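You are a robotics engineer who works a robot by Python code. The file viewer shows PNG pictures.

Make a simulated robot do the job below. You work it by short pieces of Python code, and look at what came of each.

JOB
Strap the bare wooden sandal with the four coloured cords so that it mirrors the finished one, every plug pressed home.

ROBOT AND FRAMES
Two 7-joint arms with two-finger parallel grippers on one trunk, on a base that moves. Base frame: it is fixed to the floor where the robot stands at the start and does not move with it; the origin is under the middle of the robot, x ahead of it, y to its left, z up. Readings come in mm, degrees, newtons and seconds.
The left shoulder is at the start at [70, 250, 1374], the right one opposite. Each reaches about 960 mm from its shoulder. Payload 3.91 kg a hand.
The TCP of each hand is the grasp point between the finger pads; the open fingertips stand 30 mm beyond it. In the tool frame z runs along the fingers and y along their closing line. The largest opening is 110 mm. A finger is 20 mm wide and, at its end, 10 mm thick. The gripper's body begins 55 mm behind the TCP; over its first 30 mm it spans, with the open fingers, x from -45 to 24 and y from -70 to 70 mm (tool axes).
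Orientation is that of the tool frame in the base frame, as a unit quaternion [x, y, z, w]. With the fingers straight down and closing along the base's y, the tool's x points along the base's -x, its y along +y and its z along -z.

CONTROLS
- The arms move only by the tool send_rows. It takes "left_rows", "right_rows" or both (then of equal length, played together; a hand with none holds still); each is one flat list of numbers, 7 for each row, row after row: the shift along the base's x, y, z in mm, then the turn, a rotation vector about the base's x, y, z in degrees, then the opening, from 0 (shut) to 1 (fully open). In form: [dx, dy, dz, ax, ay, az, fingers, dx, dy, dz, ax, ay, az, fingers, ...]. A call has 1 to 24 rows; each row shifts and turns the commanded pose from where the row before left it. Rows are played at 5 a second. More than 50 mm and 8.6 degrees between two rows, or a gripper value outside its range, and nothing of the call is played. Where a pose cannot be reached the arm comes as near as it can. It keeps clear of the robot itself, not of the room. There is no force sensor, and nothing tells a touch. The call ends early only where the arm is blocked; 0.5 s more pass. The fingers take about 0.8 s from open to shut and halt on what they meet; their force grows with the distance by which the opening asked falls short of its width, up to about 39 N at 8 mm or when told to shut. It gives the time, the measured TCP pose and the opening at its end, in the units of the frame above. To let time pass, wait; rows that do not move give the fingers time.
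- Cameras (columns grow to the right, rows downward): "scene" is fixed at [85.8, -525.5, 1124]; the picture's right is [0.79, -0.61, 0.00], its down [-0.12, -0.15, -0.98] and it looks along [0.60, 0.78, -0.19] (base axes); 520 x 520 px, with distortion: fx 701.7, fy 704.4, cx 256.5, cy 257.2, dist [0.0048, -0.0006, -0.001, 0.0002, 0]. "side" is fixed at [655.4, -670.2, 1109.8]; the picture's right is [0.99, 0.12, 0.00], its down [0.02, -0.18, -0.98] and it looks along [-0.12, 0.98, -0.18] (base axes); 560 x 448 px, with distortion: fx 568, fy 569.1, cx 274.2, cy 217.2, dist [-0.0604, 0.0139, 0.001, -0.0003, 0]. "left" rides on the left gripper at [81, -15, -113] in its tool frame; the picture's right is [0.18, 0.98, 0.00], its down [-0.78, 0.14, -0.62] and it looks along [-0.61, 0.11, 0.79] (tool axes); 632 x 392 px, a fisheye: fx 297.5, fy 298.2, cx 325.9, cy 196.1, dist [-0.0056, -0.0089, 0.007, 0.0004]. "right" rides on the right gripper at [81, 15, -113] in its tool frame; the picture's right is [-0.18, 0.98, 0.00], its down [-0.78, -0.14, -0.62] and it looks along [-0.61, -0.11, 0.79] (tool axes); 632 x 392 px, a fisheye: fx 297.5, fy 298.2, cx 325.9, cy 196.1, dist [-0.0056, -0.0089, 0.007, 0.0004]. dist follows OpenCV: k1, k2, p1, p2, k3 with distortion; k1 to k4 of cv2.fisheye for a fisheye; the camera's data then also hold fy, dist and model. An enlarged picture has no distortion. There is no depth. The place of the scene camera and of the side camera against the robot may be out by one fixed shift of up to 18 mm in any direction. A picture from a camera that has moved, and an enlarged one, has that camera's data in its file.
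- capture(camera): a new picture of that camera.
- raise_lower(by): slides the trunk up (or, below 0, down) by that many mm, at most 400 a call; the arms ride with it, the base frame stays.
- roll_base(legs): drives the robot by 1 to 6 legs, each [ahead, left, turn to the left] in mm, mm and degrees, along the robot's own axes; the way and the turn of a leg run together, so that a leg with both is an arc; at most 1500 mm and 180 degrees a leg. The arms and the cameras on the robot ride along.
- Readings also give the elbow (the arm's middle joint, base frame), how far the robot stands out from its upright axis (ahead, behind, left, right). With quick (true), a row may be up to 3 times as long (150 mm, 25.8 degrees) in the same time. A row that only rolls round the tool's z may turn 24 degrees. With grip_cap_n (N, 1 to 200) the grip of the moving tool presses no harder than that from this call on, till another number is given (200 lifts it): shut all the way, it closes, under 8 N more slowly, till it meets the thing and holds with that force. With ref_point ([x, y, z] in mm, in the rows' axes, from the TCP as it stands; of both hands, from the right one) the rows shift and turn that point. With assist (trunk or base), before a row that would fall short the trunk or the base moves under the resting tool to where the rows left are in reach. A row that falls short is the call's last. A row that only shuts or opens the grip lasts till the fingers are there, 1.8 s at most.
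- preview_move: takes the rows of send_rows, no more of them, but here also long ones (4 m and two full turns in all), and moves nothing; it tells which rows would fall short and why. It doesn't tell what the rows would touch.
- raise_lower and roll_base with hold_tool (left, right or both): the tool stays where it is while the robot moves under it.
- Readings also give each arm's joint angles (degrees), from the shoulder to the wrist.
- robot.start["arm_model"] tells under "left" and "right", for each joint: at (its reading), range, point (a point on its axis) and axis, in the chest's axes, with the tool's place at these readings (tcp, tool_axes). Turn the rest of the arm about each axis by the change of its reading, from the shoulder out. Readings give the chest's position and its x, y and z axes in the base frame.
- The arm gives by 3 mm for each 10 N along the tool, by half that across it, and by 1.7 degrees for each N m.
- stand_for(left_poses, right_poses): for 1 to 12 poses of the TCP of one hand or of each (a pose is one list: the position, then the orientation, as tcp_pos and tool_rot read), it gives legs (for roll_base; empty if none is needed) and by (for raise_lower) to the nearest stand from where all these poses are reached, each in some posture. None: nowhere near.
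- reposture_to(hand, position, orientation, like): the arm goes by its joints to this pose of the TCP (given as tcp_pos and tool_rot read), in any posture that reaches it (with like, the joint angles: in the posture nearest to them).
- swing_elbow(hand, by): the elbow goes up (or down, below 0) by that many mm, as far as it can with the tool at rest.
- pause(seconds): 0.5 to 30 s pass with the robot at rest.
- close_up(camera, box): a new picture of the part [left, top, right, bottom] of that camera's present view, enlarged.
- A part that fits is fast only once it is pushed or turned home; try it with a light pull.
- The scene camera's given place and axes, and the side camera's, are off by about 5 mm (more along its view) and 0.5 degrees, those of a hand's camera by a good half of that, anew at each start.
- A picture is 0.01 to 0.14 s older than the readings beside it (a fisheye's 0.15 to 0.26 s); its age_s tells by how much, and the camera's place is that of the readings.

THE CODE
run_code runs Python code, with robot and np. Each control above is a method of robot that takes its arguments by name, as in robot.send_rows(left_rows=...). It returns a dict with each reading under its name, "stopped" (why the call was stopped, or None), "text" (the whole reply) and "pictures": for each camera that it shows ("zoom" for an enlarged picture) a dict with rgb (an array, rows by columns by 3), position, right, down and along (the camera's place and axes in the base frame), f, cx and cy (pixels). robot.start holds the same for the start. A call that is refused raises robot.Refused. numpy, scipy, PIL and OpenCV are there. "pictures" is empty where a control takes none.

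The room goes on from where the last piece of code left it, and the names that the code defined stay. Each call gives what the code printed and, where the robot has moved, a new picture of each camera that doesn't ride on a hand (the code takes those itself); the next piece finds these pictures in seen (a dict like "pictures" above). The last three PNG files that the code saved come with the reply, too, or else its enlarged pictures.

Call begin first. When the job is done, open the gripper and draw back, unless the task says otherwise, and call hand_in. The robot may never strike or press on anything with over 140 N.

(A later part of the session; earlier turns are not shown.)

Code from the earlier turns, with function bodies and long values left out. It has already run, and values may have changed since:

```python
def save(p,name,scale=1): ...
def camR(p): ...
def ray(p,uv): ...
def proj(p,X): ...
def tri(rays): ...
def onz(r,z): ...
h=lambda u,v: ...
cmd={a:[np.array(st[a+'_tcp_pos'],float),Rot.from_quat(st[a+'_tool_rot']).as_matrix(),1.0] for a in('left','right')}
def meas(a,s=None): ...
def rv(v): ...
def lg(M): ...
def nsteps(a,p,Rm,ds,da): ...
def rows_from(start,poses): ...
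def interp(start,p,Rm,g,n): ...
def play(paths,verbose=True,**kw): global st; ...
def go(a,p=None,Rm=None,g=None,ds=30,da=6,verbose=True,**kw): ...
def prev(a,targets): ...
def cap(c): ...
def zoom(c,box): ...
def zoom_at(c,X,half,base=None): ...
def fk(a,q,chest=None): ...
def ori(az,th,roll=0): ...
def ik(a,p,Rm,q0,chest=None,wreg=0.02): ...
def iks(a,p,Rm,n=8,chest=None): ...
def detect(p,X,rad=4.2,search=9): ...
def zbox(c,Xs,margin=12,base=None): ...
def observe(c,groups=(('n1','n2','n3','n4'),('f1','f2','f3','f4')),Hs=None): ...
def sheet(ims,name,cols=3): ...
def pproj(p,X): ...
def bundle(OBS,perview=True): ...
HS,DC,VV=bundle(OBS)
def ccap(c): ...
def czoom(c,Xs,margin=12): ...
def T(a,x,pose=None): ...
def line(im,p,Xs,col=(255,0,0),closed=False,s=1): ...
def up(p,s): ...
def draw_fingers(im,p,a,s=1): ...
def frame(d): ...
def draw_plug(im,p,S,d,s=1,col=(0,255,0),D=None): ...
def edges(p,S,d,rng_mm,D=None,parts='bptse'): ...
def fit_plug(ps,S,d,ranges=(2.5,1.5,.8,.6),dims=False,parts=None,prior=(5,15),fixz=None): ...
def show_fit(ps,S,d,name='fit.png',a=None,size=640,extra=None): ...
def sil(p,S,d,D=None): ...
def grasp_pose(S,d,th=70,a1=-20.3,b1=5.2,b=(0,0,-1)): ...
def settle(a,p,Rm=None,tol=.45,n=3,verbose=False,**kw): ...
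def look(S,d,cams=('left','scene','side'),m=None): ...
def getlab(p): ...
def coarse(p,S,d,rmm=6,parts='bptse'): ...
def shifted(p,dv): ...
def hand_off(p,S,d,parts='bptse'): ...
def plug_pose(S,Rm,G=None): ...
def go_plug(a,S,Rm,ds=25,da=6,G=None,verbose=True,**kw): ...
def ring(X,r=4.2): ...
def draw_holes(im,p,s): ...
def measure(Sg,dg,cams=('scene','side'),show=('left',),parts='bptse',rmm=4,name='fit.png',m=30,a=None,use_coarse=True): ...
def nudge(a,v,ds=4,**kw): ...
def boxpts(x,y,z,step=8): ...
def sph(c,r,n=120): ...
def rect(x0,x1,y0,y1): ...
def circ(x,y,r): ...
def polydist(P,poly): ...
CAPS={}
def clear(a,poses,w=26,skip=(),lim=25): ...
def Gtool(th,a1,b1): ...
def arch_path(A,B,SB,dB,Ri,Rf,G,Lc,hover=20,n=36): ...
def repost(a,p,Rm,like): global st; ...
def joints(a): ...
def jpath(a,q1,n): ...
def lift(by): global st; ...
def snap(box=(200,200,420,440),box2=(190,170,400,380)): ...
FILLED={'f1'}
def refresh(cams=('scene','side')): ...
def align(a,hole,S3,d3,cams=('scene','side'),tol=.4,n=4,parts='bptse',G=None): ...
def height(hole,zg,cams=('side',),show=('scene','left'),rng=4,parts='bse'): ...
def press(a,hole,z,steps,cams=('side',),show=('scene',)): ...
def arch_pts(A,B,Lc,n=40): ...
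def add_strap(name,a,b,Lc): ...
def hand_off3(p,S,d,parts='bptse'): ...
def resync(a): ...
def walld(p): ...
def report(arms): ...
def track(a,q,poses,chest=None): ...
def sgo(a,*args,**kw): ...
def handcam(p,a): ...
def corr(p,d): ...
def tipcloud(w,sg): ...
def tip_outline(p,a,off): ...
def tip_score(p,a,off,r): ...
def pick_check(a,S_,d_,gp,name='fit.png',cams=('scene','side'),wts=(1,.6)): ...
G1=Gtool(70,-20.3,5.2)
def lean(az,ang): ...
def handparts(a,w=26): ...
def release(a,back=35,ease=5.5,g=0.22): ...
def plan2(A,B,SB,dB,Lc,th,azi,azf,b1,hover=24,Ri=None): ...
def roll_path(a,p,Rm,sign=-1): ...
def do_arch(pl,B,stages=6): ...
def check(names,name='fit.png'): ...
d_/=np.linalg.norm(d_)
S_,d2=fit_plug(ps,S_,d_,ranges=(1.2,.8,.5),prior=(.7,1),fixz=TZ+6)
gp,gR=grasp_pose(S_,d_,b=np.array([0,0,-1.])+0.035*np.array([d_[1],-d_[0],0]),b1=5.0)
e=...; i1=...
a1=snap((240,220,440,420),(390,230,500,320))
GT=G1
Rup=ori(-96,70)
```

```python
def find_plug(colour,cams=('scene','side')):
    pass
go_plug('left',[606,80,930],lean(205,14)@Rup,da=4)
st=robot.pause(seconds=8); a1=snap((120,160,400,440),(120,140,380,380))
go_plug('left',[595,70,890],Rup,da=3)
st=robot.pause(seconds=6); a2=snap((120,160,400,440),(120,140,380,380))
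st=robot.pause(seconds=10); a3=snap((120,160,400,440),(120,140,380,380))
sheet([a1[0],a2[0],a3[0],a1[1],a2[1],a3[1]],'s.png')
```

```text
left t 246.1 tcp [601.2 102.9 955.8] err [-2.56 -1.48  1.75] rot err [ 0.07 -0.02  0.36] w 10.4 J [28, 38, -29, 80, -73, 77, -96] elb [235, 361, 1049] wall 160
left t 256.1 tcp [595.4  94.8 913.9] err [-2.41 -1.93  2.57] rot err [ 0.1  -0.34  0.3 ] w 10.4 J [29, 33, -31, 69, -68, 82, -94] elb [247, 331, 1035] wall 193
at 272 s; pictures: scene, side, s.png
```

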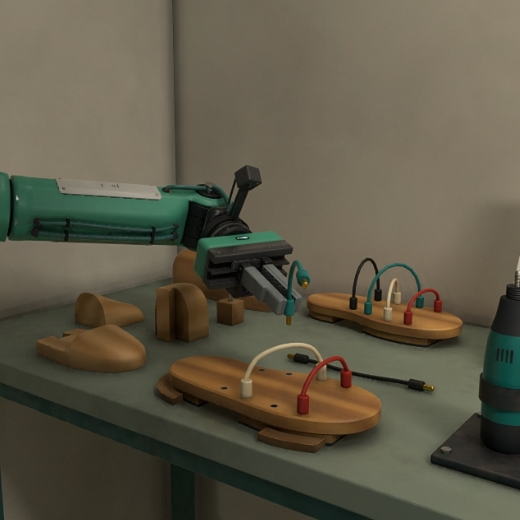

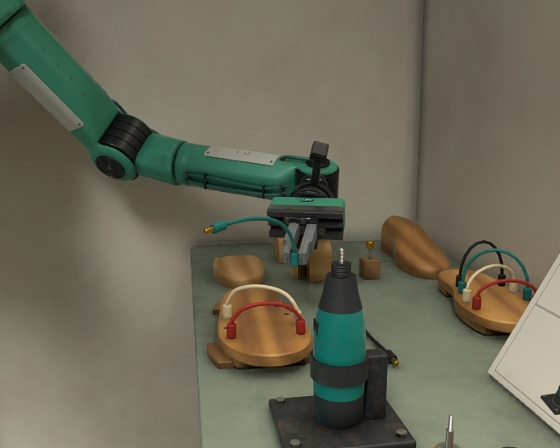

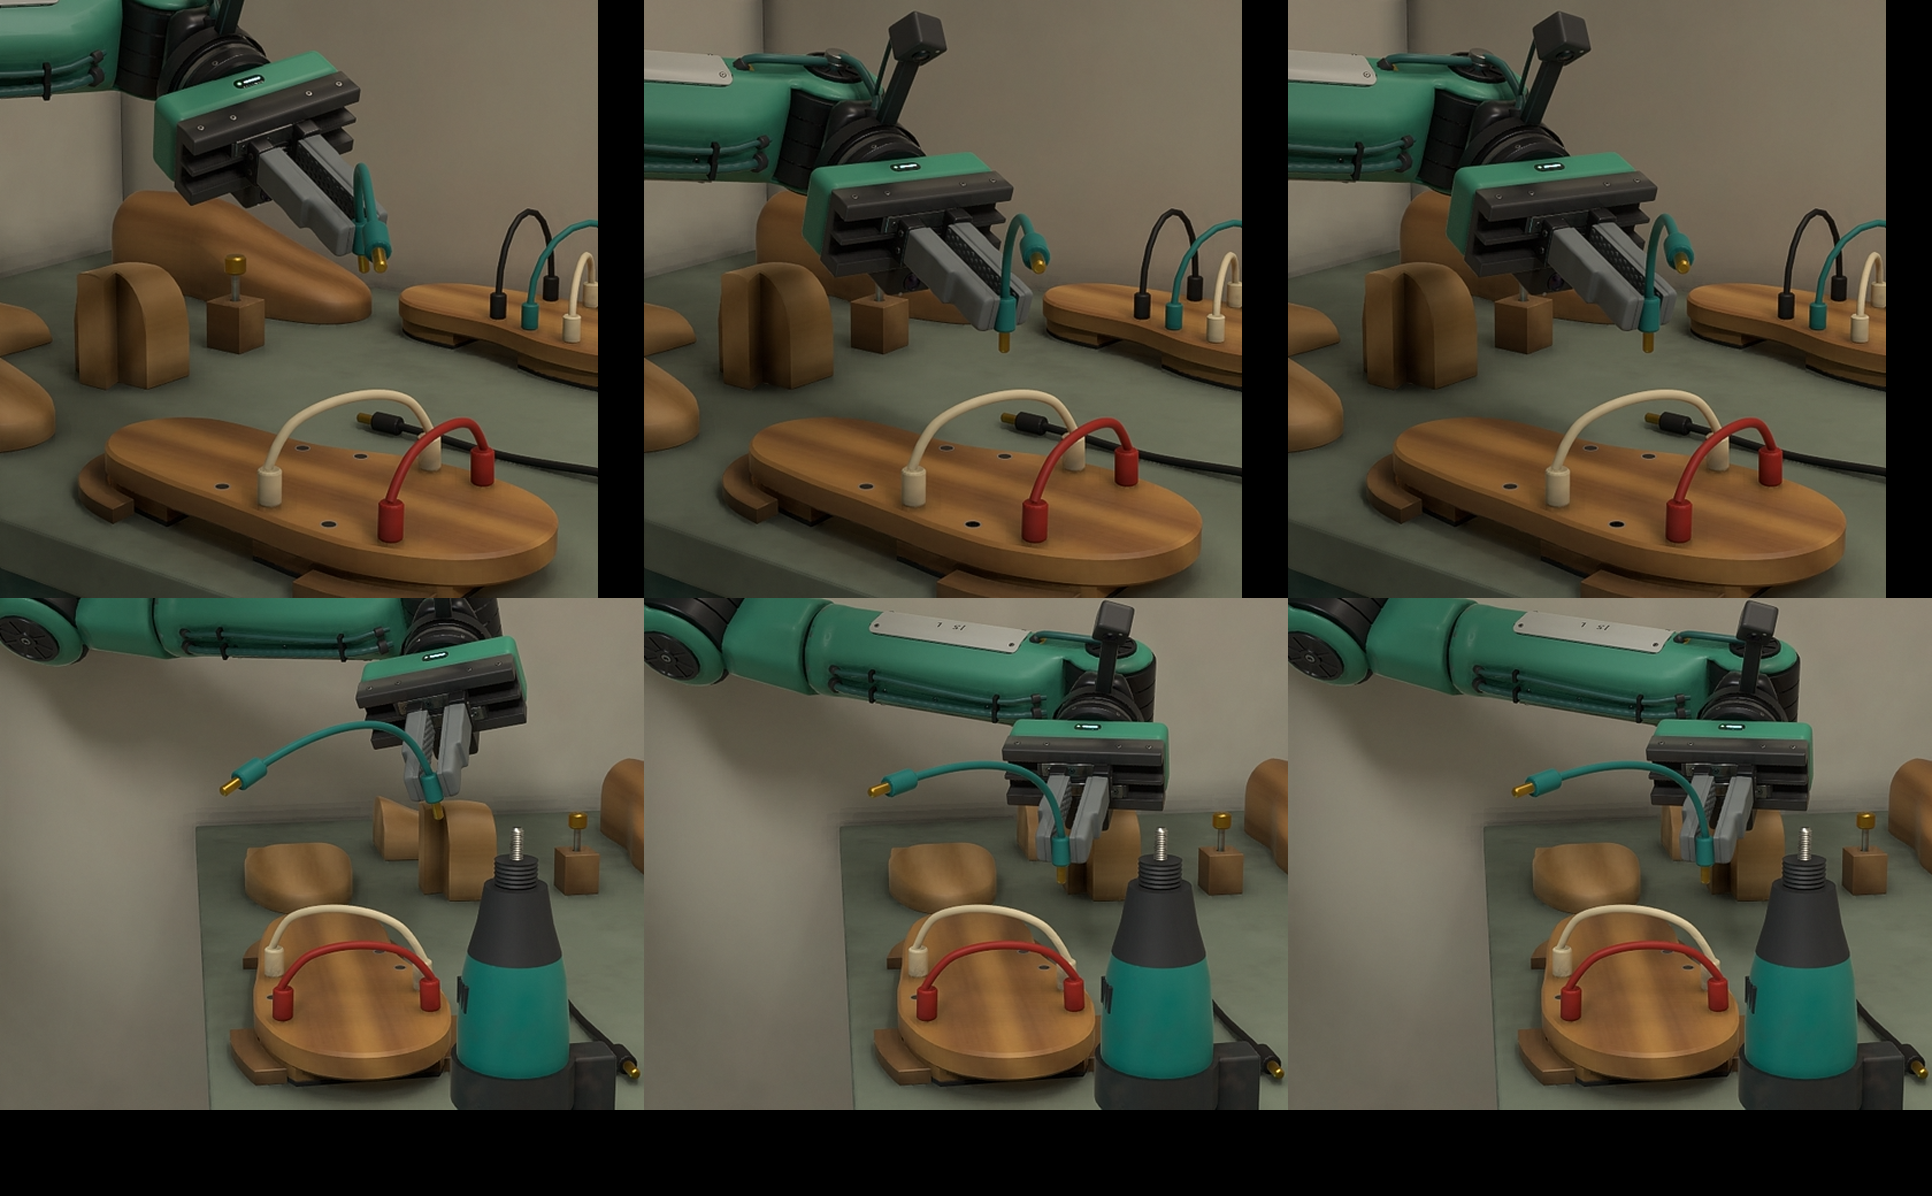

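```python
Rup=ori(-91,70)
clear('left',[plug_pose(HS['f3']+[0,0,z],Rup) for z in(0,30)],w=24,skip=('cords',))
go_plug('left',HS['f3']+[2,2,27],Rup,ds=8,da=2)
p,Rm=meas('left'); S3,d3,i0=measure(p+Rm@GT[0],Rm@GT[1],name=None,rmm=5); print('rel',S3-HS['f3'])
sheet(i0,'fit.png')
```

```text
clearances [(('tips', 'sandal'), (1.4, 0)), (('wrist', 'mid'), (6.2, 0)), (('box', 'sandal'), (8.3, 0)), (('box', 'cradle2'), (10.7, 0)), (('fing', 'sandal'), (10.9, 0)), (('body', 'sandal'), (14.9, 0)), (('tips', 'cream'), (22.2, 1)), (('tips', 'f2'), (24.4, 0)), (('box', 'table'), (24.5, 0))]
left t 273.5 tcp [583.9  85.6 875.1] err [-2.36 -0.1  -0.17] rot err [0.04 0.01 0.3 ] w 10.4 J [24, 32, -30, 70, -69, 76, -95] elb [225, 328, 1018] wall 189
fit S [583.18  59.19 854.39] d [ 0.    0.01 -1.  ] n [41, 44] inl 77 med 0.04 
rel [-0.61  2.36 27.45]
at 274 s; pictures: scene, side, fit.png
```

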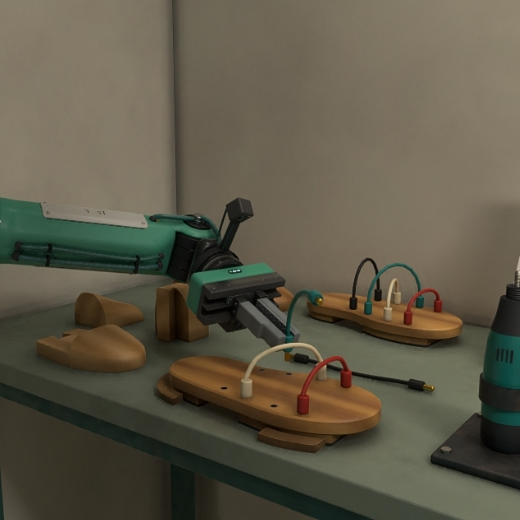

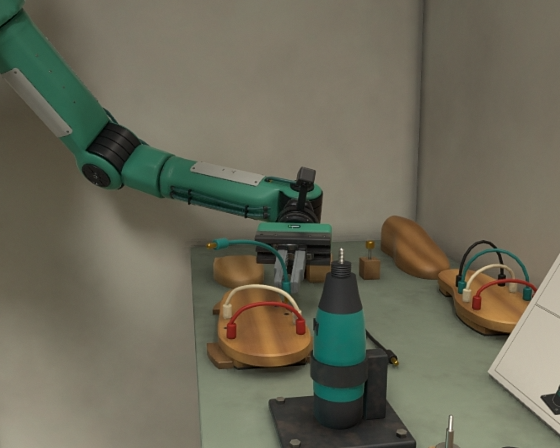

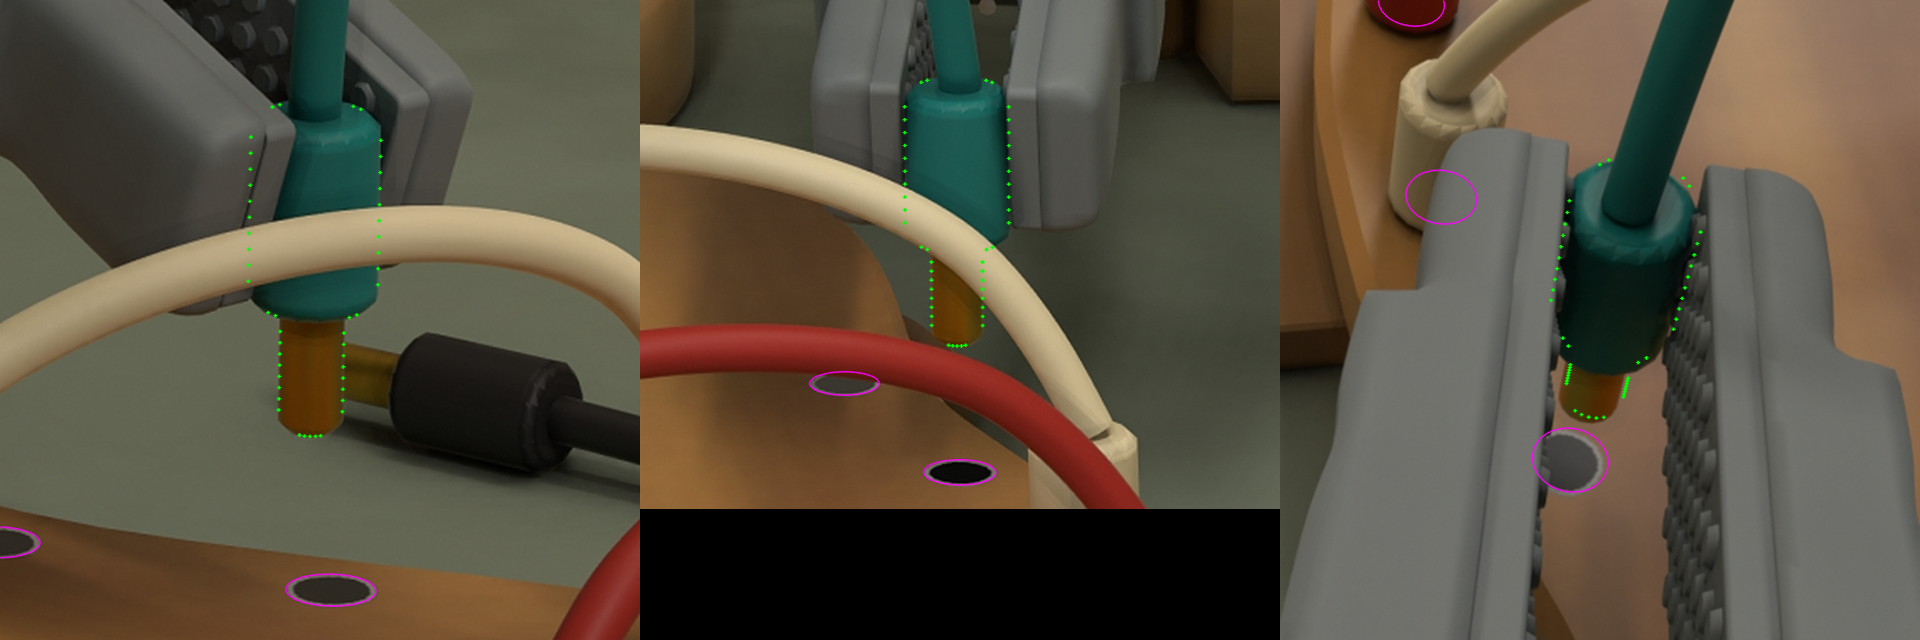

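```python
def align(a,hole,S3,d3,cams=('scene','side'),tol=.5,n=6,parts='bptse'):
    Hh=HS[hole]; ims=None
    for i in range(n):
        w=np.degrees(np.cross(d3,[0,0,-1.])); tip=S3+12*d3; e=Hh+[0,0,2.6]-tip
        if i and np.linalg.norm(e[:2])<tol and abs(e[2])<1.8: break
        if i: e[2]*=abs(e[2])>1.2; e*=.75
        Q=rv(w if np.linalg.norm(w)>1.3 else 0*w); p=cmd[a][0]
        go(a,tip+e+Q@(p-tip),Q@cmd[a][1],ds=4,da=2,verbose=False)
        dn=Q@d3; S3,d3,ims=measure(tip+e-12*dn,dn,cams=cams,name=None,parts=parts,show=(a,)); print('  tip rel',S3+12*d3-Hh)
    return S3,d3,ims
S3,d3,i1=align('left','f3',S3,d3)
e=(S3+12*d3-HS['f3'])[:2]
if np.linalg.norm(e)<.9:
    zz_,i2=press('left','f3',S3[2]-HS['f3'][2],[5],cams=('scene','side'),show=('left',))
    if zz_<11.3:
        zz_,i2=press('left','f3',zz_,[5,4,3],cams=('scene','side'),show=('left',))
    i1+=i2
sheet(i1,'fit.png')
```

```text
fit S [583.49  57.31 841.83] d [ 0.01  0.02 -1.  ] n [40, 36] inl 70 med 0.04 
  tip rel [-0.22  0.71  2.9 ]
fit S [583.92  56.71 841.65] d [ 0.01  0.02 -1.  ] n [41, 36] inl 71 med 0.03 
  tip rel [0.23 0.14 2.71]
fit S [583.88  56.69 837.21] d [ 0.01  0.02 -1.  ] n [22] inl 20 med 0.05 
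fit S [584.13  56.88 836.82] d [ 0.   -0.01 -1.  ] n [21] inl 20 med 0.05 
  pushed 5 went 4.63 rel [ 0.23 -0.03 10.08] lag [-2.72  0.07  0.59] w 10.4
fit S [583.9   56.7  833.34] d [ 0.01  0.01 -1.  ] n [21] inl 20 med 0.03 
fit S [584.03  56.86 833.13] d [-0.01  0.01 -1.  ] n [19] inl 16 med 0.05 
  pushed 5 went 3.78 rel [ 0.18 -0.04  6.3 ] lag [-2.52 -0.13  0.99] w 10.4
fit S [583.95  56.72 831.36] d [-0. -0. -1.] n [22] inl 22 med 0.03 
fit S [584.16  56.83 831.33] d [-0.    0.02 -1.  ] n [18] inl 17 med 0.03 
  pushed 4 went 1.89 rel [ 0.26 -0.04  4.41] lag [-2.92 -0.03  4.69] w 10.4
fit S [583.92  56.73 828.19] d [-0.02 -0.01 -1.  ] n [22] inl 20 med 0.03 
fit S [584.12  56.86 828.07] d [ 0.01  0.   -1.  ] n [20] inl 19 med 0.06 
  pushed 3 went 3.21 rel [ 0.23 -0.04  1.2 ] lag [-3.52  0.57  3.89] w 10.4
at 288 s; pictures: scene, side, fit.png
```

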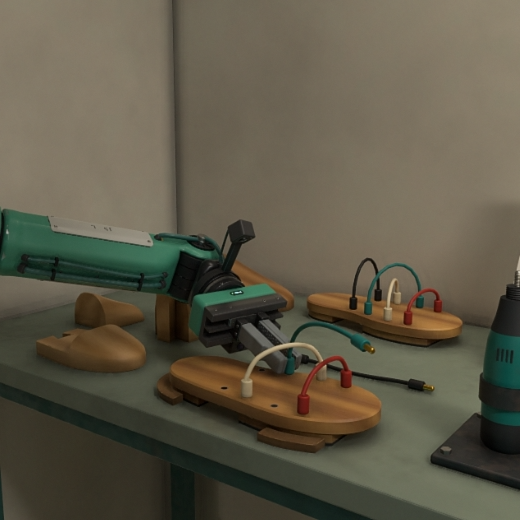

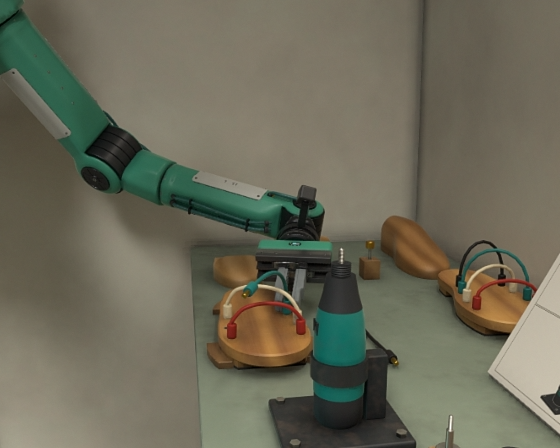

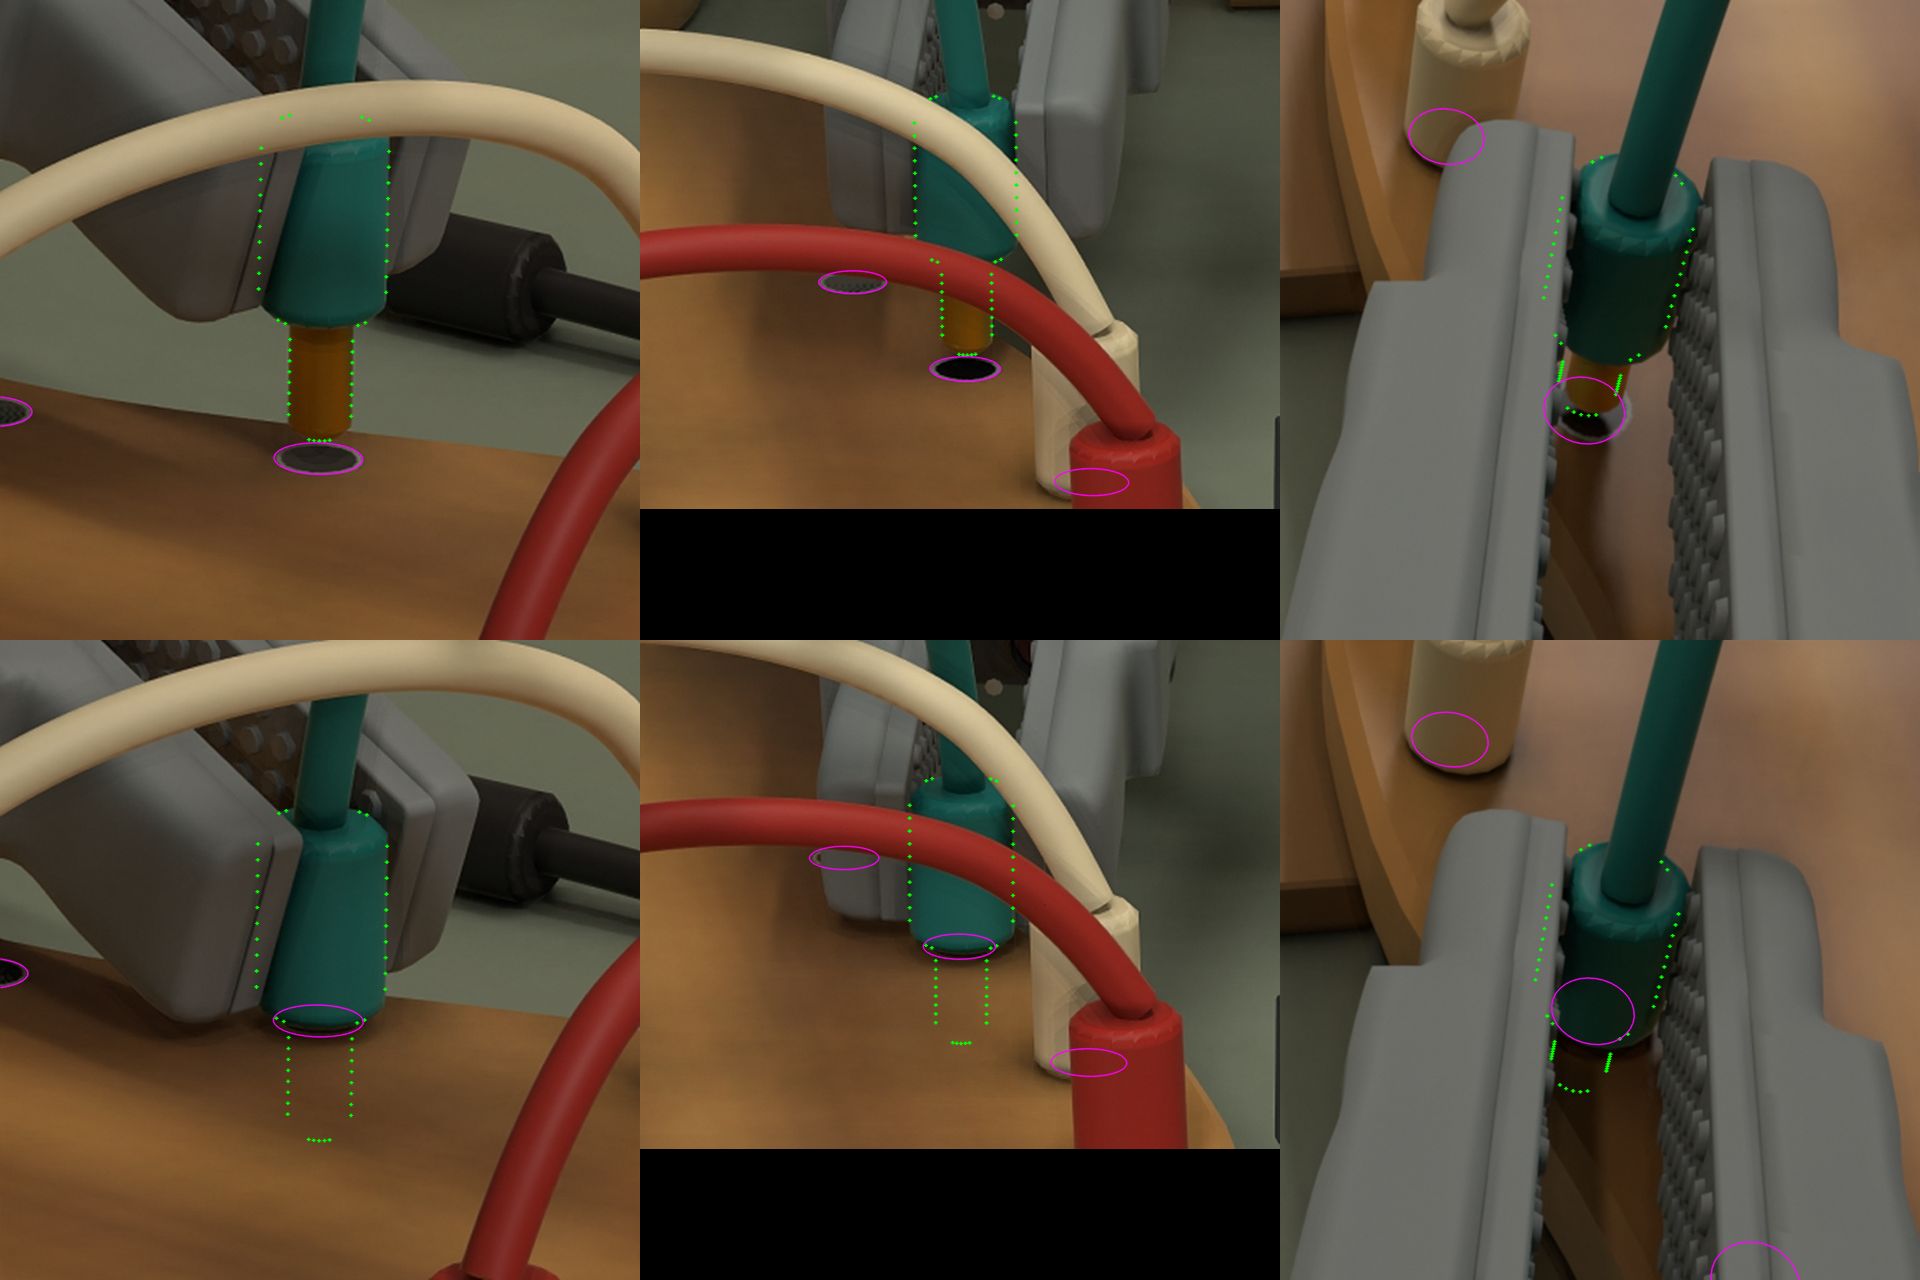

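```python
zz_,i2=press('left','f3',zz_,[2,1.5],cams=('scene','side'),show=())
if zz_>0.05: zz_,i2=press('left','f3',zz_,[1.2],cams=('scene','side'),show=())
release('left',back=30,ease=6)
sgo('left',cmd['left'][0]+[0,-5,70],ds=15)
st=robot.pause(seconds=10); a1=snap((240,280,420,440),(200,240,340,360))
st=robot.pause(seconds=20); a2=snap((240,280,420,440),(200,240,340,360))
FILLED.add('f3'); check(['f3'])
sheet(a1+a2,'s.png',2)
```

```text
fit S [583.89  56.7  826.98] d [ 0.    0.01 -1.  ] n [22] inl 20 med 0.03 
fit S [584.12  56.84 826.87] d [ 0.01  0.01 -1.  ] n [22] inl 19 med 0.02 
  pushed 2 went 1.22 rel [ 0.22 -0.04 -0.02] lag [-3.92  0.37  3.89] w 10.4
fit S [583.9   56.69 826.98] d [ 0.01  0.01 -1.  ] n [22] inl 22 med 0.03 
fit S [584.18  56.86 826.8 ] d [ 0.01  0.01 -1.  ] n [22] inl 19 med 0.03 
  pushed 1.5 went 0.04 rel [ 0.26 -0.04 -0.05] lag [-3.72  0.47  5.19] w 10.4
left t 292.0 tcp [585.3 111.6 862.9] err [-2.21  0.78  0.72] rot err [-0.3  -0.2   0.15] w 24.7 J [25, 33, -30, 65, -67, 78, -99] elb [230, 332, 1021] wall 187
left t 293.4 tcp [583.5 104.1 935.1] err [-4.01 -1.72  2.92] rot err [-0.01 -0.04  0.24] w 24.7 J [24, 37, -28, 77, -67, 77, -89] elb [221, 354, 1034] wall 164
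fit S [584.17  57.07 826.8 ] d [-0.    0.01 -1.  ] n [28, 21] inl 48 med 0.02 
f3 rel [ 0.38  0.24 -0.13]
at 323 s; pictures: scene, side, fit.png, s.png
```

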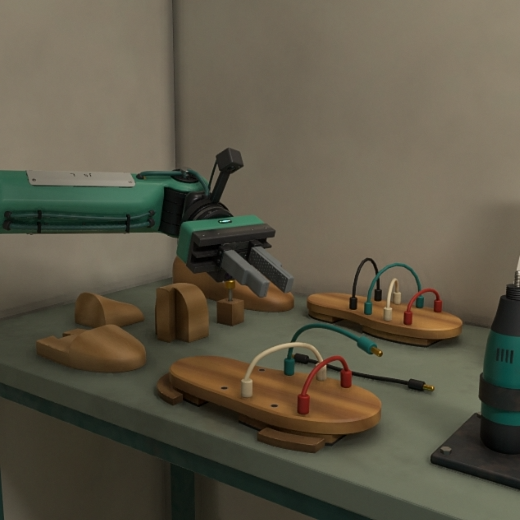

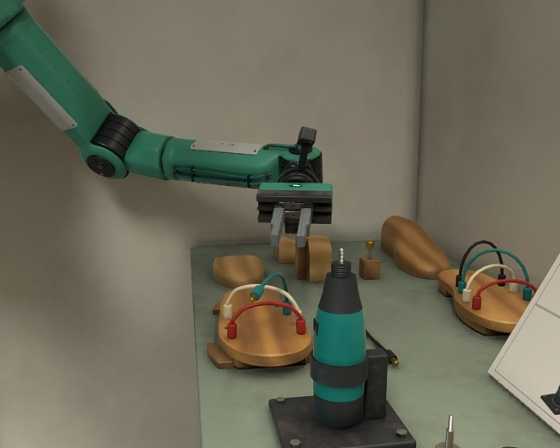

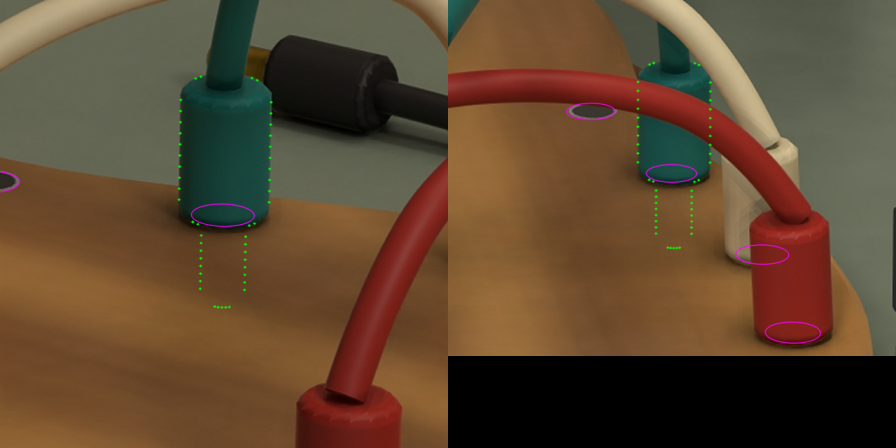

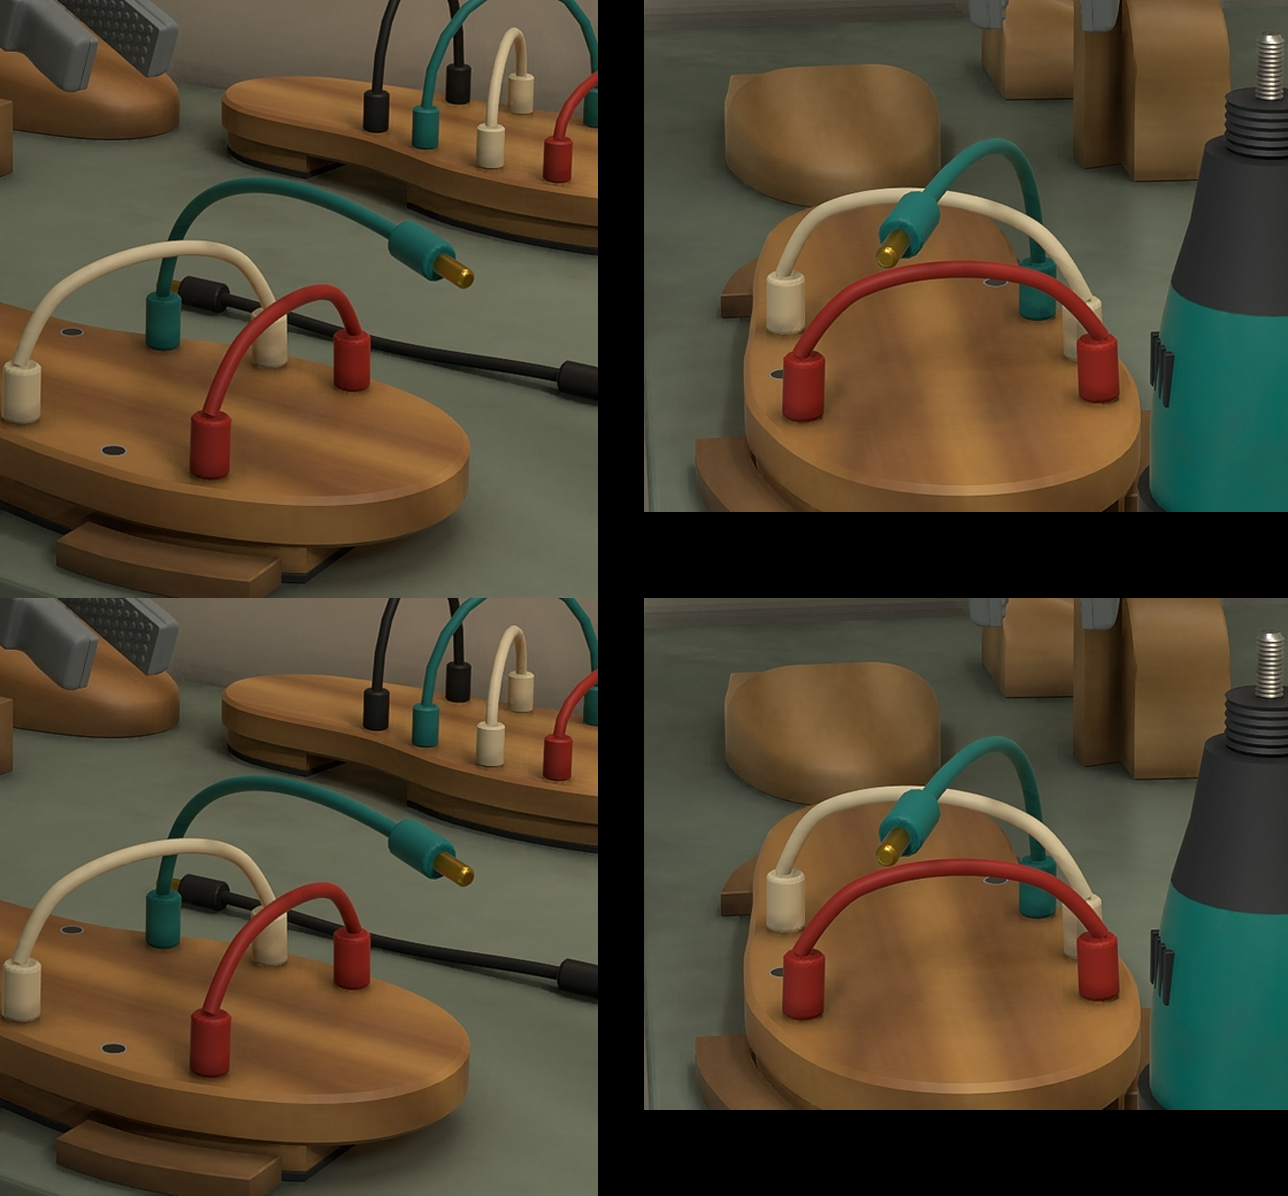

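```python
sc=ccap('scene'); sd=ccap('side')
X,e=tri([ray(sc,(374,350)),ray(sd,(254.5,295))]); Y,e2=tri([ray(sc,(360,342)),ray(sd,(261,287))]); print(X,e,Y,e2)
dB=(X-Y)/np.linalg.norm(X-Y)
SB,dB,_=measure(X,dB,show=(),rmm=5,name=None); SB,dB,_=measure(SB,dB,show=(),rmm=2,m=25)
refresh()
al=np.degrees(np.arctan2(dB[1],dB[0])); ph=np.degrees(np.arccos(dB[2])); print(al,ph,np.degrees(np.arctan2(*(SB-HS['f3'])[1::-1])))
v=HS['n2']-HS['f3']; alf=np.degrees(np.arctan2(v[1],v[0])); print(alf)
th=72; Rf=ori(-8,th); a1=-2-20*np.sin(np.radians(th)); b1=8.5; G2=Gtool(th,a1,b1)
Ri=lean(al,ph)@lean(alf,180).T@Rf; print(Ri,Ri@G2[1],dB)
gp=SB-Ri@G2[0]; print(gp)
CAPS['f3']=(HS['f3']+np.outer(np.linspace(0,40,12),[0,0,1]),6)
clear('left',[(gp+[0,0,z],Ri) for z in(0,30)],w=26,skip=('cords',))
clear('left',[(HS['n2']-Rf@G2[0]+[0,0,z],Rf) for z in(0,15,30)],w=12,skip=('cords',))
clear('left',[(HS['n2']-Rf@G2[0]+[0,0,z],Rf) for z in(0,)],w=20,skip=('cords',))
for nm,p,Rm in(('grasp',gp,Ri),('final',HS['n2']-Rf@G2[0],Rf)):
    print(nm)
    for q,m in iks('left',p,Rm,n=10): el=fk('left',q)[2][3]; print('  ',q.round(0),round(m),'elbow',el.round(0),round(walld(el)))
```

```text
[563.57 -90.55 900.37] [1.1, 1.1] [567.44 -68.35 902.26] [1.58, 1.58]
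fit S [563.48 -89.26 899.73] d [-0.14 -0.98 -0.13] n [48, 45] inl 89 med 0.04 
fit S [563.52 -89.2  899.71] d [-0.14 -0.98 -0.13] n [49, 45] inl 89 med 0.04 
sandal shift [ 0.85 -0.08  0.  ] n [('sc', 'n2'), ('sc', 'n4'), ('sc', 'f4'), ('si', 'f4')] rms 0.11
-98.17462420293039 97.36928634958225 -98.0014775110858
-139.3905600400996
[[ 0.18  0.98  0.09]
 [ 0.97 -0.16 -0.2 ]
 [-0.18  0.13 -0.97]] [-0.14 -0.98 -0.13] [-0.14 -0.98 -0.13]
[563.04 -71.19 925.6 ]
clearances []
clearances [(('tips', 'sandal'), (1.9, 0)), (('tips', 'n1'), (9.2, 0)), (('tips', 'red'), (11.3, 0)), (('fing', 'sandal'), (11.4, 0)), (('fing', 'n3'), (13.4, 0)), (('tips', 'n3'), (13.6, 0)), (('fing', 'cream'), (15.2, 0)), (('tips', 'cradle1'), (16.9, 0)), (('tips', 'cream'), (16.9, 0))]
clearances [(('tips', 'sandal'), (1.9, 0)), (('tips', 'n1'), (6.5, 0)), (('tips', 'red'), (8.3, 0)), (('tips', 'n3'), (9.6, 0)), (('fing', 'n3'), (10.6, 0)), (('fing', 'sandal'), (11.0, 0)), (('fing', 'cream'), (12.1, 0)), (('tips', 'cream'), (12.9, 0)), (('tips', 'cradle1'), (16.9, 0))]
grasp
   [ 63.  29. -86.  96.  65. -71. -32.] 44 elbow [ 389.  299. 1161.] 262
   [  47.   26.  -65.   96. -126.   84.  140.] 31 elbow [ 346.  278. 1080.] 271
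   [  78.   28. -107.   96. -106.   57.  154.] 18 elbow [ 424.  290. 1245.] 280
final
   [ 15.  37. -70. 107. -50. -56. -86.] 37 elbow [ 159.  348. 1006.] 153
   [  6.  34. -58. 107. 128.  49.  87.] 36 elbow [114. 329. 984.] 159
   [-22. -15.  -2. 107.  22. -16. 140.] 8 elbow [-56.  15. 959.] 416
   [ -22.  -18.    0.  107. -151.   18.  -49.] 5 elbow [-54.  -3. 964.] 434
at 323 s; pictures: fit.png
```

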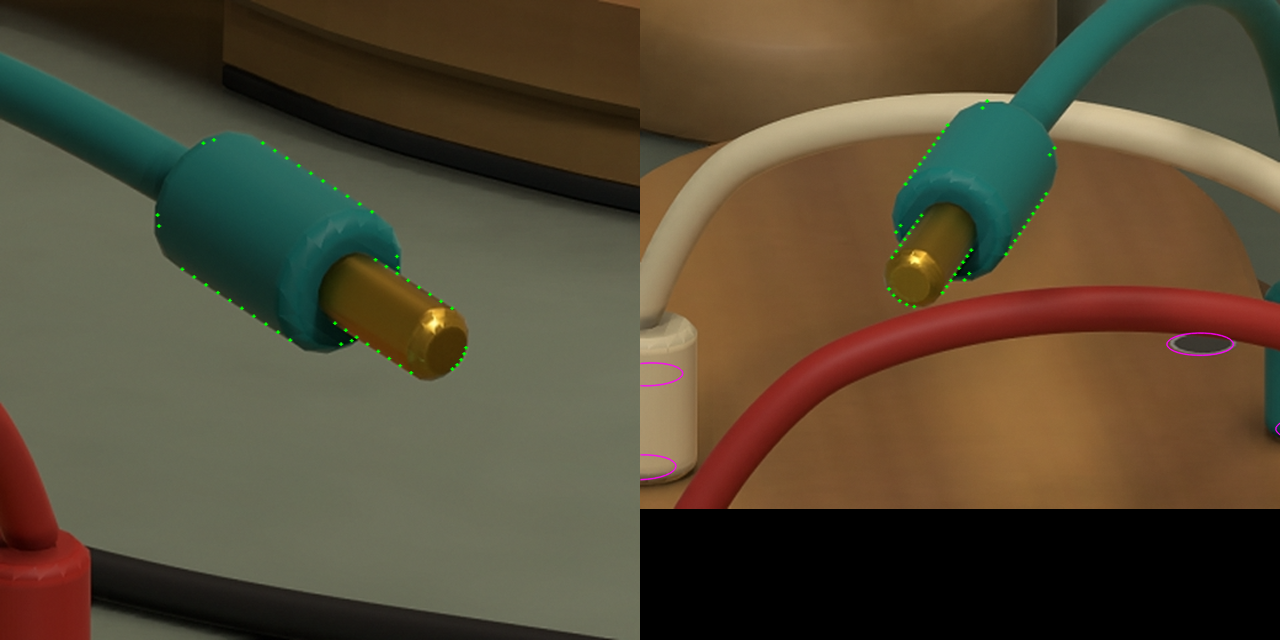

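```python
sgo('left',[600,40,1060],ori(-65,75),g=0.26)
tgt=gp+[20,40,130]
q,e,m=ik('left',tgt,Ri,np.array([63,29,-86,96,65,-71,-32.])); print(q,e,m,walld(fk('left',q)[2][3]))
JP=jpath('left',q,12); print(np.array([p for p,_ in JP]).round(0)); clear('left',JP,w=30,lim=60)
q0=joints('left'); print([round(walld(fk('left',q0+(q-q0)*t)[2][3])) for t in np.linspace(0,1,6)])
```

```text
left t 324.8 tcp [ 595.7   37.9 1062.4] err [-4.3 -2.1  2.4] rot err [-0.15 -0.08  0.16] w 28.4 J [20, 40, -25, 105, -83, 44, -52] elb [190, 373, 1038] wall 137
[ 79.65  35.63 -88.98 102.08  80.34 -74.04 -33.12] 0.001018845755729391 40.96476305355891 227.44553163706993
[[ 605.    7. 1117.]
 [ 621.  -13. 1161.]
 [ 641.  -26. 1192.]
 [ 662.  -35. 1210.]
 [ 682.  -44. 1213.]
 [ 699.  -53. 1201.]
 [ 707.  -61. 1179.]
 [ 704.  -68. 1149.]
 [ 689.  -69. 1116.]
 [ 663.  -64. 1086.]
 [ 626.  -51. 1065.]
 [ 583.  -31. 1056.]]
clearances []
[138, 161, 182, 201, 216, 227]
at 325 s; pictures: scene, side
```

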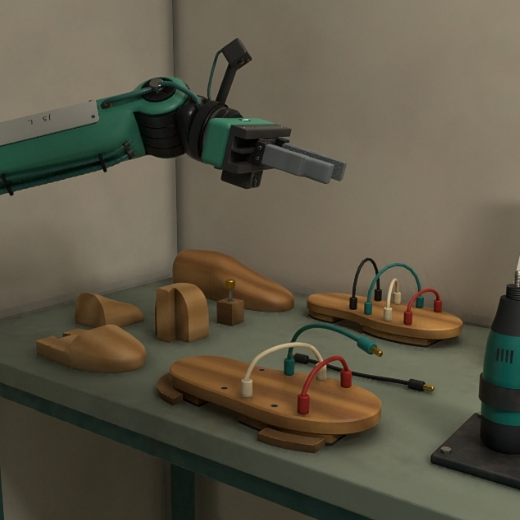

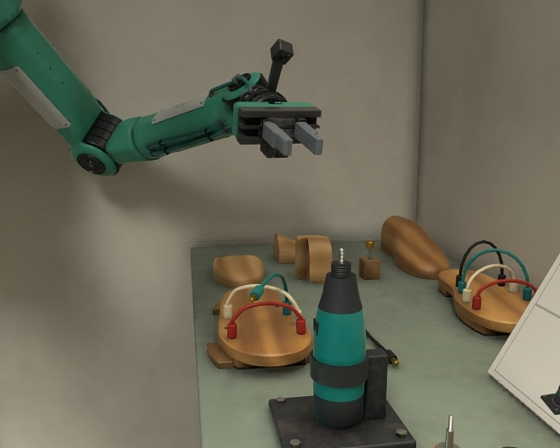

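```python
repost('left',tgt,Ri,q)
def carry_path(A,B,SB,dB,Ri,Rf,G,zmid=900,zend=895,n=24):
    al=np.degrees(np.arctan2(dB[1],dB[0])); ph=np.degrees(np.arccos(dB[2])); v=B-A; alf=np.degrees(np.arctan2(v[1],v[0]))
    F0=lean(al,ph).T@Ri; tw=lg((lean(alf,180)@F0).T@Rf)
    r0=np.linalg.norm((SB-A)[:2]); a0=np.degrees(np.arctan2((SB-A)[1],(SB-A)[0])); r1=np.linalg.norm(v[:2]); P=[]
    for i in range(n+1):
        f=i/n; Rm=lean(al+(alf-al)*f,ph+(180-ph)*f)@F0@rv(tw*f); a=np.radians(a0+(alf-a0)*f); r=r0+(r1-r0)*f
        z=SB[2]+(zend-SB[2])*f+(zmid-(SB[2]+zend)/2)*np.sin(np.pi*f)
        S=np.array([A[0]+r*np.cos(a),A[1]+r*np.sin(a),z]); P.append((S-Rm@G[0],Rm,0.))
    print('twist',np.linalg.norm(tw)); return P
P=carry_path(HS['f3'],HS['n2'],SB,dB,Ri,Rf,G2,zmid=905,zend=888)
fin=(HS['n2']-Rf@G2[0],Rf)
clear('left',P,w=12,skip=('cords',))
prev('left',[(gp+[0,0,30],Ri)]+[p[:2] for p in P[::3]]+[fin])
track('left',np.array([63,29,-86,96,65,-71,-32.]),[p[:2] for p in P[::6]]+[fin])
sgo('left',gp+[0,0,60],Ri)
sgo('left',gp+[2,1,18],Ri,ds=10)
SB2,dB2,_=measure(SB,dB,show=(),rmm=2,m=25,name=None)
e,i1=pick_check('left',SB2,dB2,gp,wts=(1,1))
```

```text
None
left t 328.9 tcp [ 583.6  -30.6 1055.8] err [0.56 0.59 0.2 ] rot err [ 0.07 -0.06 -0.06] w 28.4 J [78, 36, -87, 103, 79, -75, -33] elb [401, 342, 1258] wall 224
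twist 1.3833695423203343e-15
clearances []
every row is in reach
   [563. -71. 926.] [ 63.  29. -86.  96.  64. -71. -32.] err 0.0 margin 44 elbow [ 390.  299. 1161.] wall 262
   [538. -60. 934.] [ 68.  27. -97. 106.  47. -81. -30.] err 0.0 margin 34 elbow [ 409.  286. 1188.] wall 280
   [516. -45. 934.] [ 61.  28. -98. 114.  21. -93. -43.] err 0.0 margin 22 elbow [ 388.  289. 1148.] wall 271
   [499. -24. 925.] [ 32.  33. -78. 118. -18. -87. -79.] err 0.0 margin 26 elbow [ 259.  320. 1034.] wall 206
   [490.  -0. 909.] [ 16.  40. -69. 116. -43. -60. -94.] err 0.0 margin 28 elbow [ 167.  362. 1021.] wall 141
   [490.  -0. 848.] [  9.  35. -64. 107. -52. -52. -90.] err 0.0 margin 37 elbow [134. 338. 995.] wall 155
left t 330.0 tcp [562.9 -70.2 985.2] err [-0.14  0.99 -0.4 ] rot err [-0.02 -0.14 -0.14] w 28.4 J [73, 31, -91, 102, 72, -70, -28] elb [404, 310, 1221] wall 255
left t 331.4 tcp [563.8 -70.1 942. ] err [-1.24  0.09 -1.6 ] rot err [-0.11 -0.21 -0.14] w 28.4 J [70, 30, -93, 99, 69, -67, -29] elb [405, 304, 1196] wall 261
fit S [563.51 -89.24 899.71] d [-0.14 -0.98 -0.13] n [49, 45] inl 88 med 0.04 
fit S [563.32 -87.65 899.01] d [-0.15 -0.98 -0.11] n [47] inl 45 med 0.03 
reading off [ 0.46 -1.95  1.41] grid [ 0.25 -0.25 -0.75] size says 0.5 | true - wanted [ 1.23 -0.86 17.8 ]
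at 331 s; pictures: scene, side, fit.png
```

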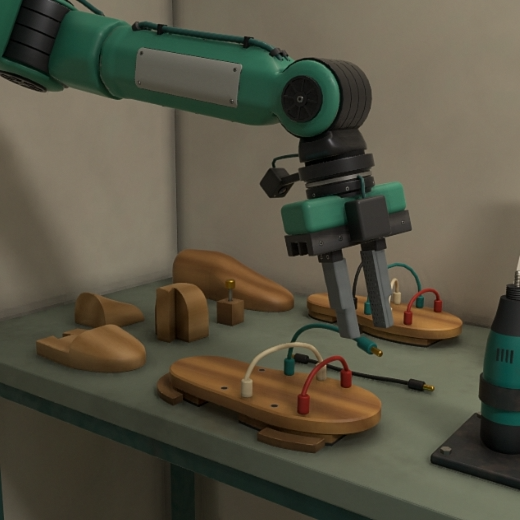

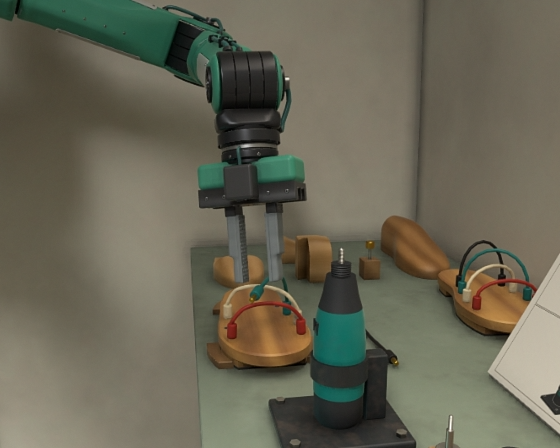

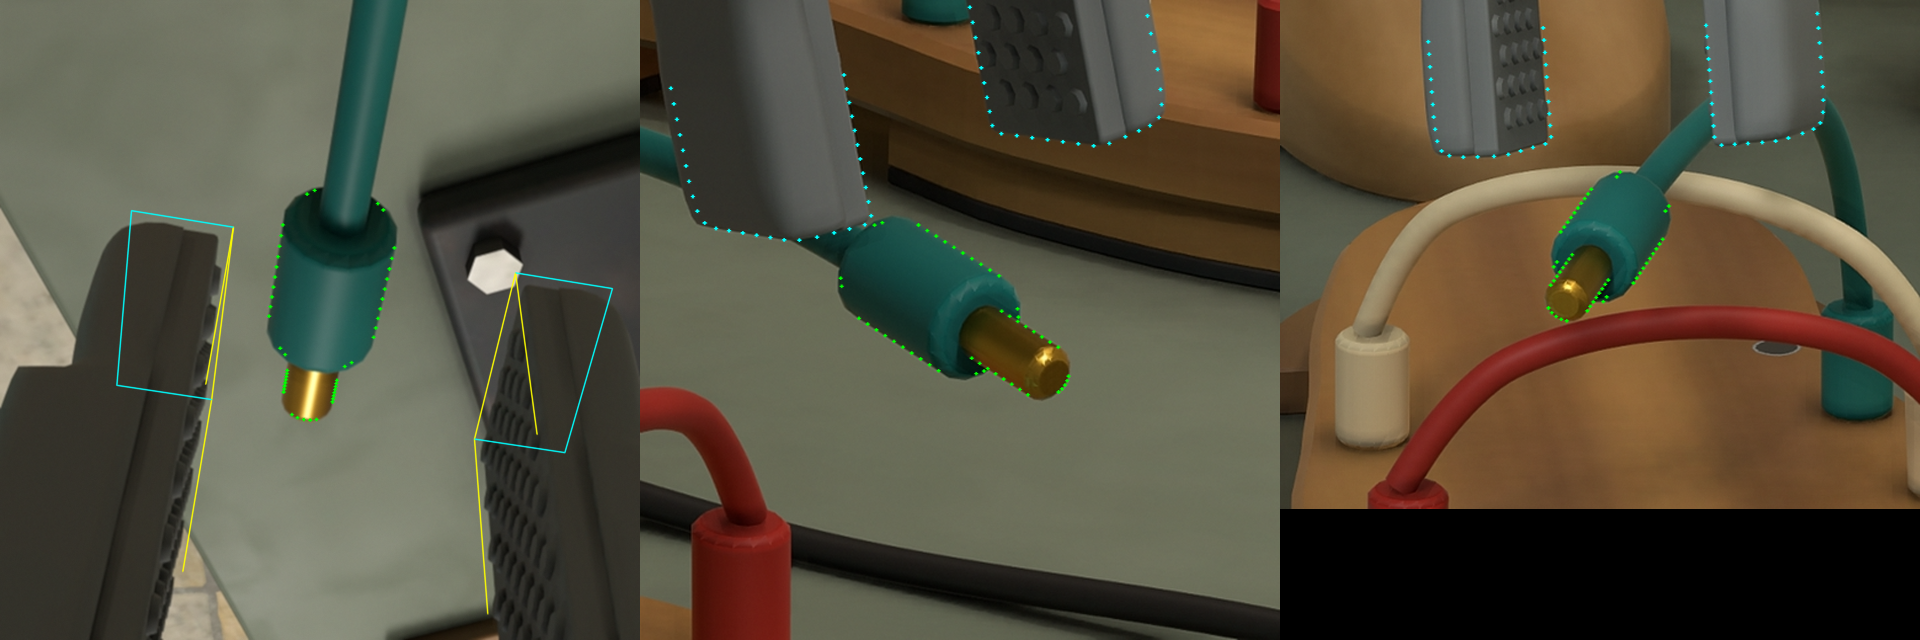

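```python
nudge('left',-e,ds=5)
e,i1=pick_check('left',SB2,dB2,gp,None,wts=(1,1))
if np.abs(e).max()>.9:
    nudge('left',-e*.85,ds=3); e,i1=pick_check('left',SB2,dB2,gp,None,wts=(1,1))
go('left',g=0.)
S3,d3,i2=measure(SB2,dB2,name=None,m=32)
p,Rm=meas('left'); print('in tool',(S3-p)@Rm,d3@Rm,G2)
sheet(i1+i2[2:]+i2[:2],'fit.png')
```

```text
left t 332.4 tcp [565.1 -69.3 925.5] err [ 1.29  0.02 -0.3 ] rot err [-0.11 -0.21 -0.14] w 28.4 J [69, 30, -94, 97, 68, -65, -29] elb [402, 303, 1196] wall 262
fit S [563.22 -87.1  898.19] d [-0.15 -0.98 -0.12] n [47] inl 45 med 0.02 
reading off [ 0.03 -2.01  0.95] grid [0.75 0.25 0.5 ] size says 0.5 | true - wanted [ 2.09 -0.12  0.85]
left t 332.9 tcp [563.  -69.4 925.9] err [ 0.97 -0.18  0.82] rot err [-0.11 -0.21 -0.14] w 28.4 J [69, 30, -94, 98, 68, -65, -29] elb [400, 301, 1197] wall 263
fit S [562.25 -88.95 899.87] d [-0.13 -0.97 -0.19] n [45] inl 43 med 0.03 
reading off [ 0.02 -0.64 -0.78] grid [1.   1.25 0.25] size says 0.4 | true - wanted [-0.01  1.15 -0.48]
left t 333.5 tcp [562.3 -69.7 923.8] err [ 0.27 -0.48 -1.28] rot err [-0.1  -0.07 -0.24] w 10.9 J [69, 30, -94, 98, 68, -65, -29] elb [400, 301, 1197] wall 263
fit S [562.87 -89.35 899.7 ] d [-0.14 -0.98 -0.13] n [38, 41] inl 77 med 0.02 
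in tool [-14.45   0.62  27.53] [-0.95  0.    0.31] (array([-12.62,   0.  ,  28.91]), array([-0.95,  0.  ,  0.31]))
at 334 s; pictures: scene, side, fit.png
```

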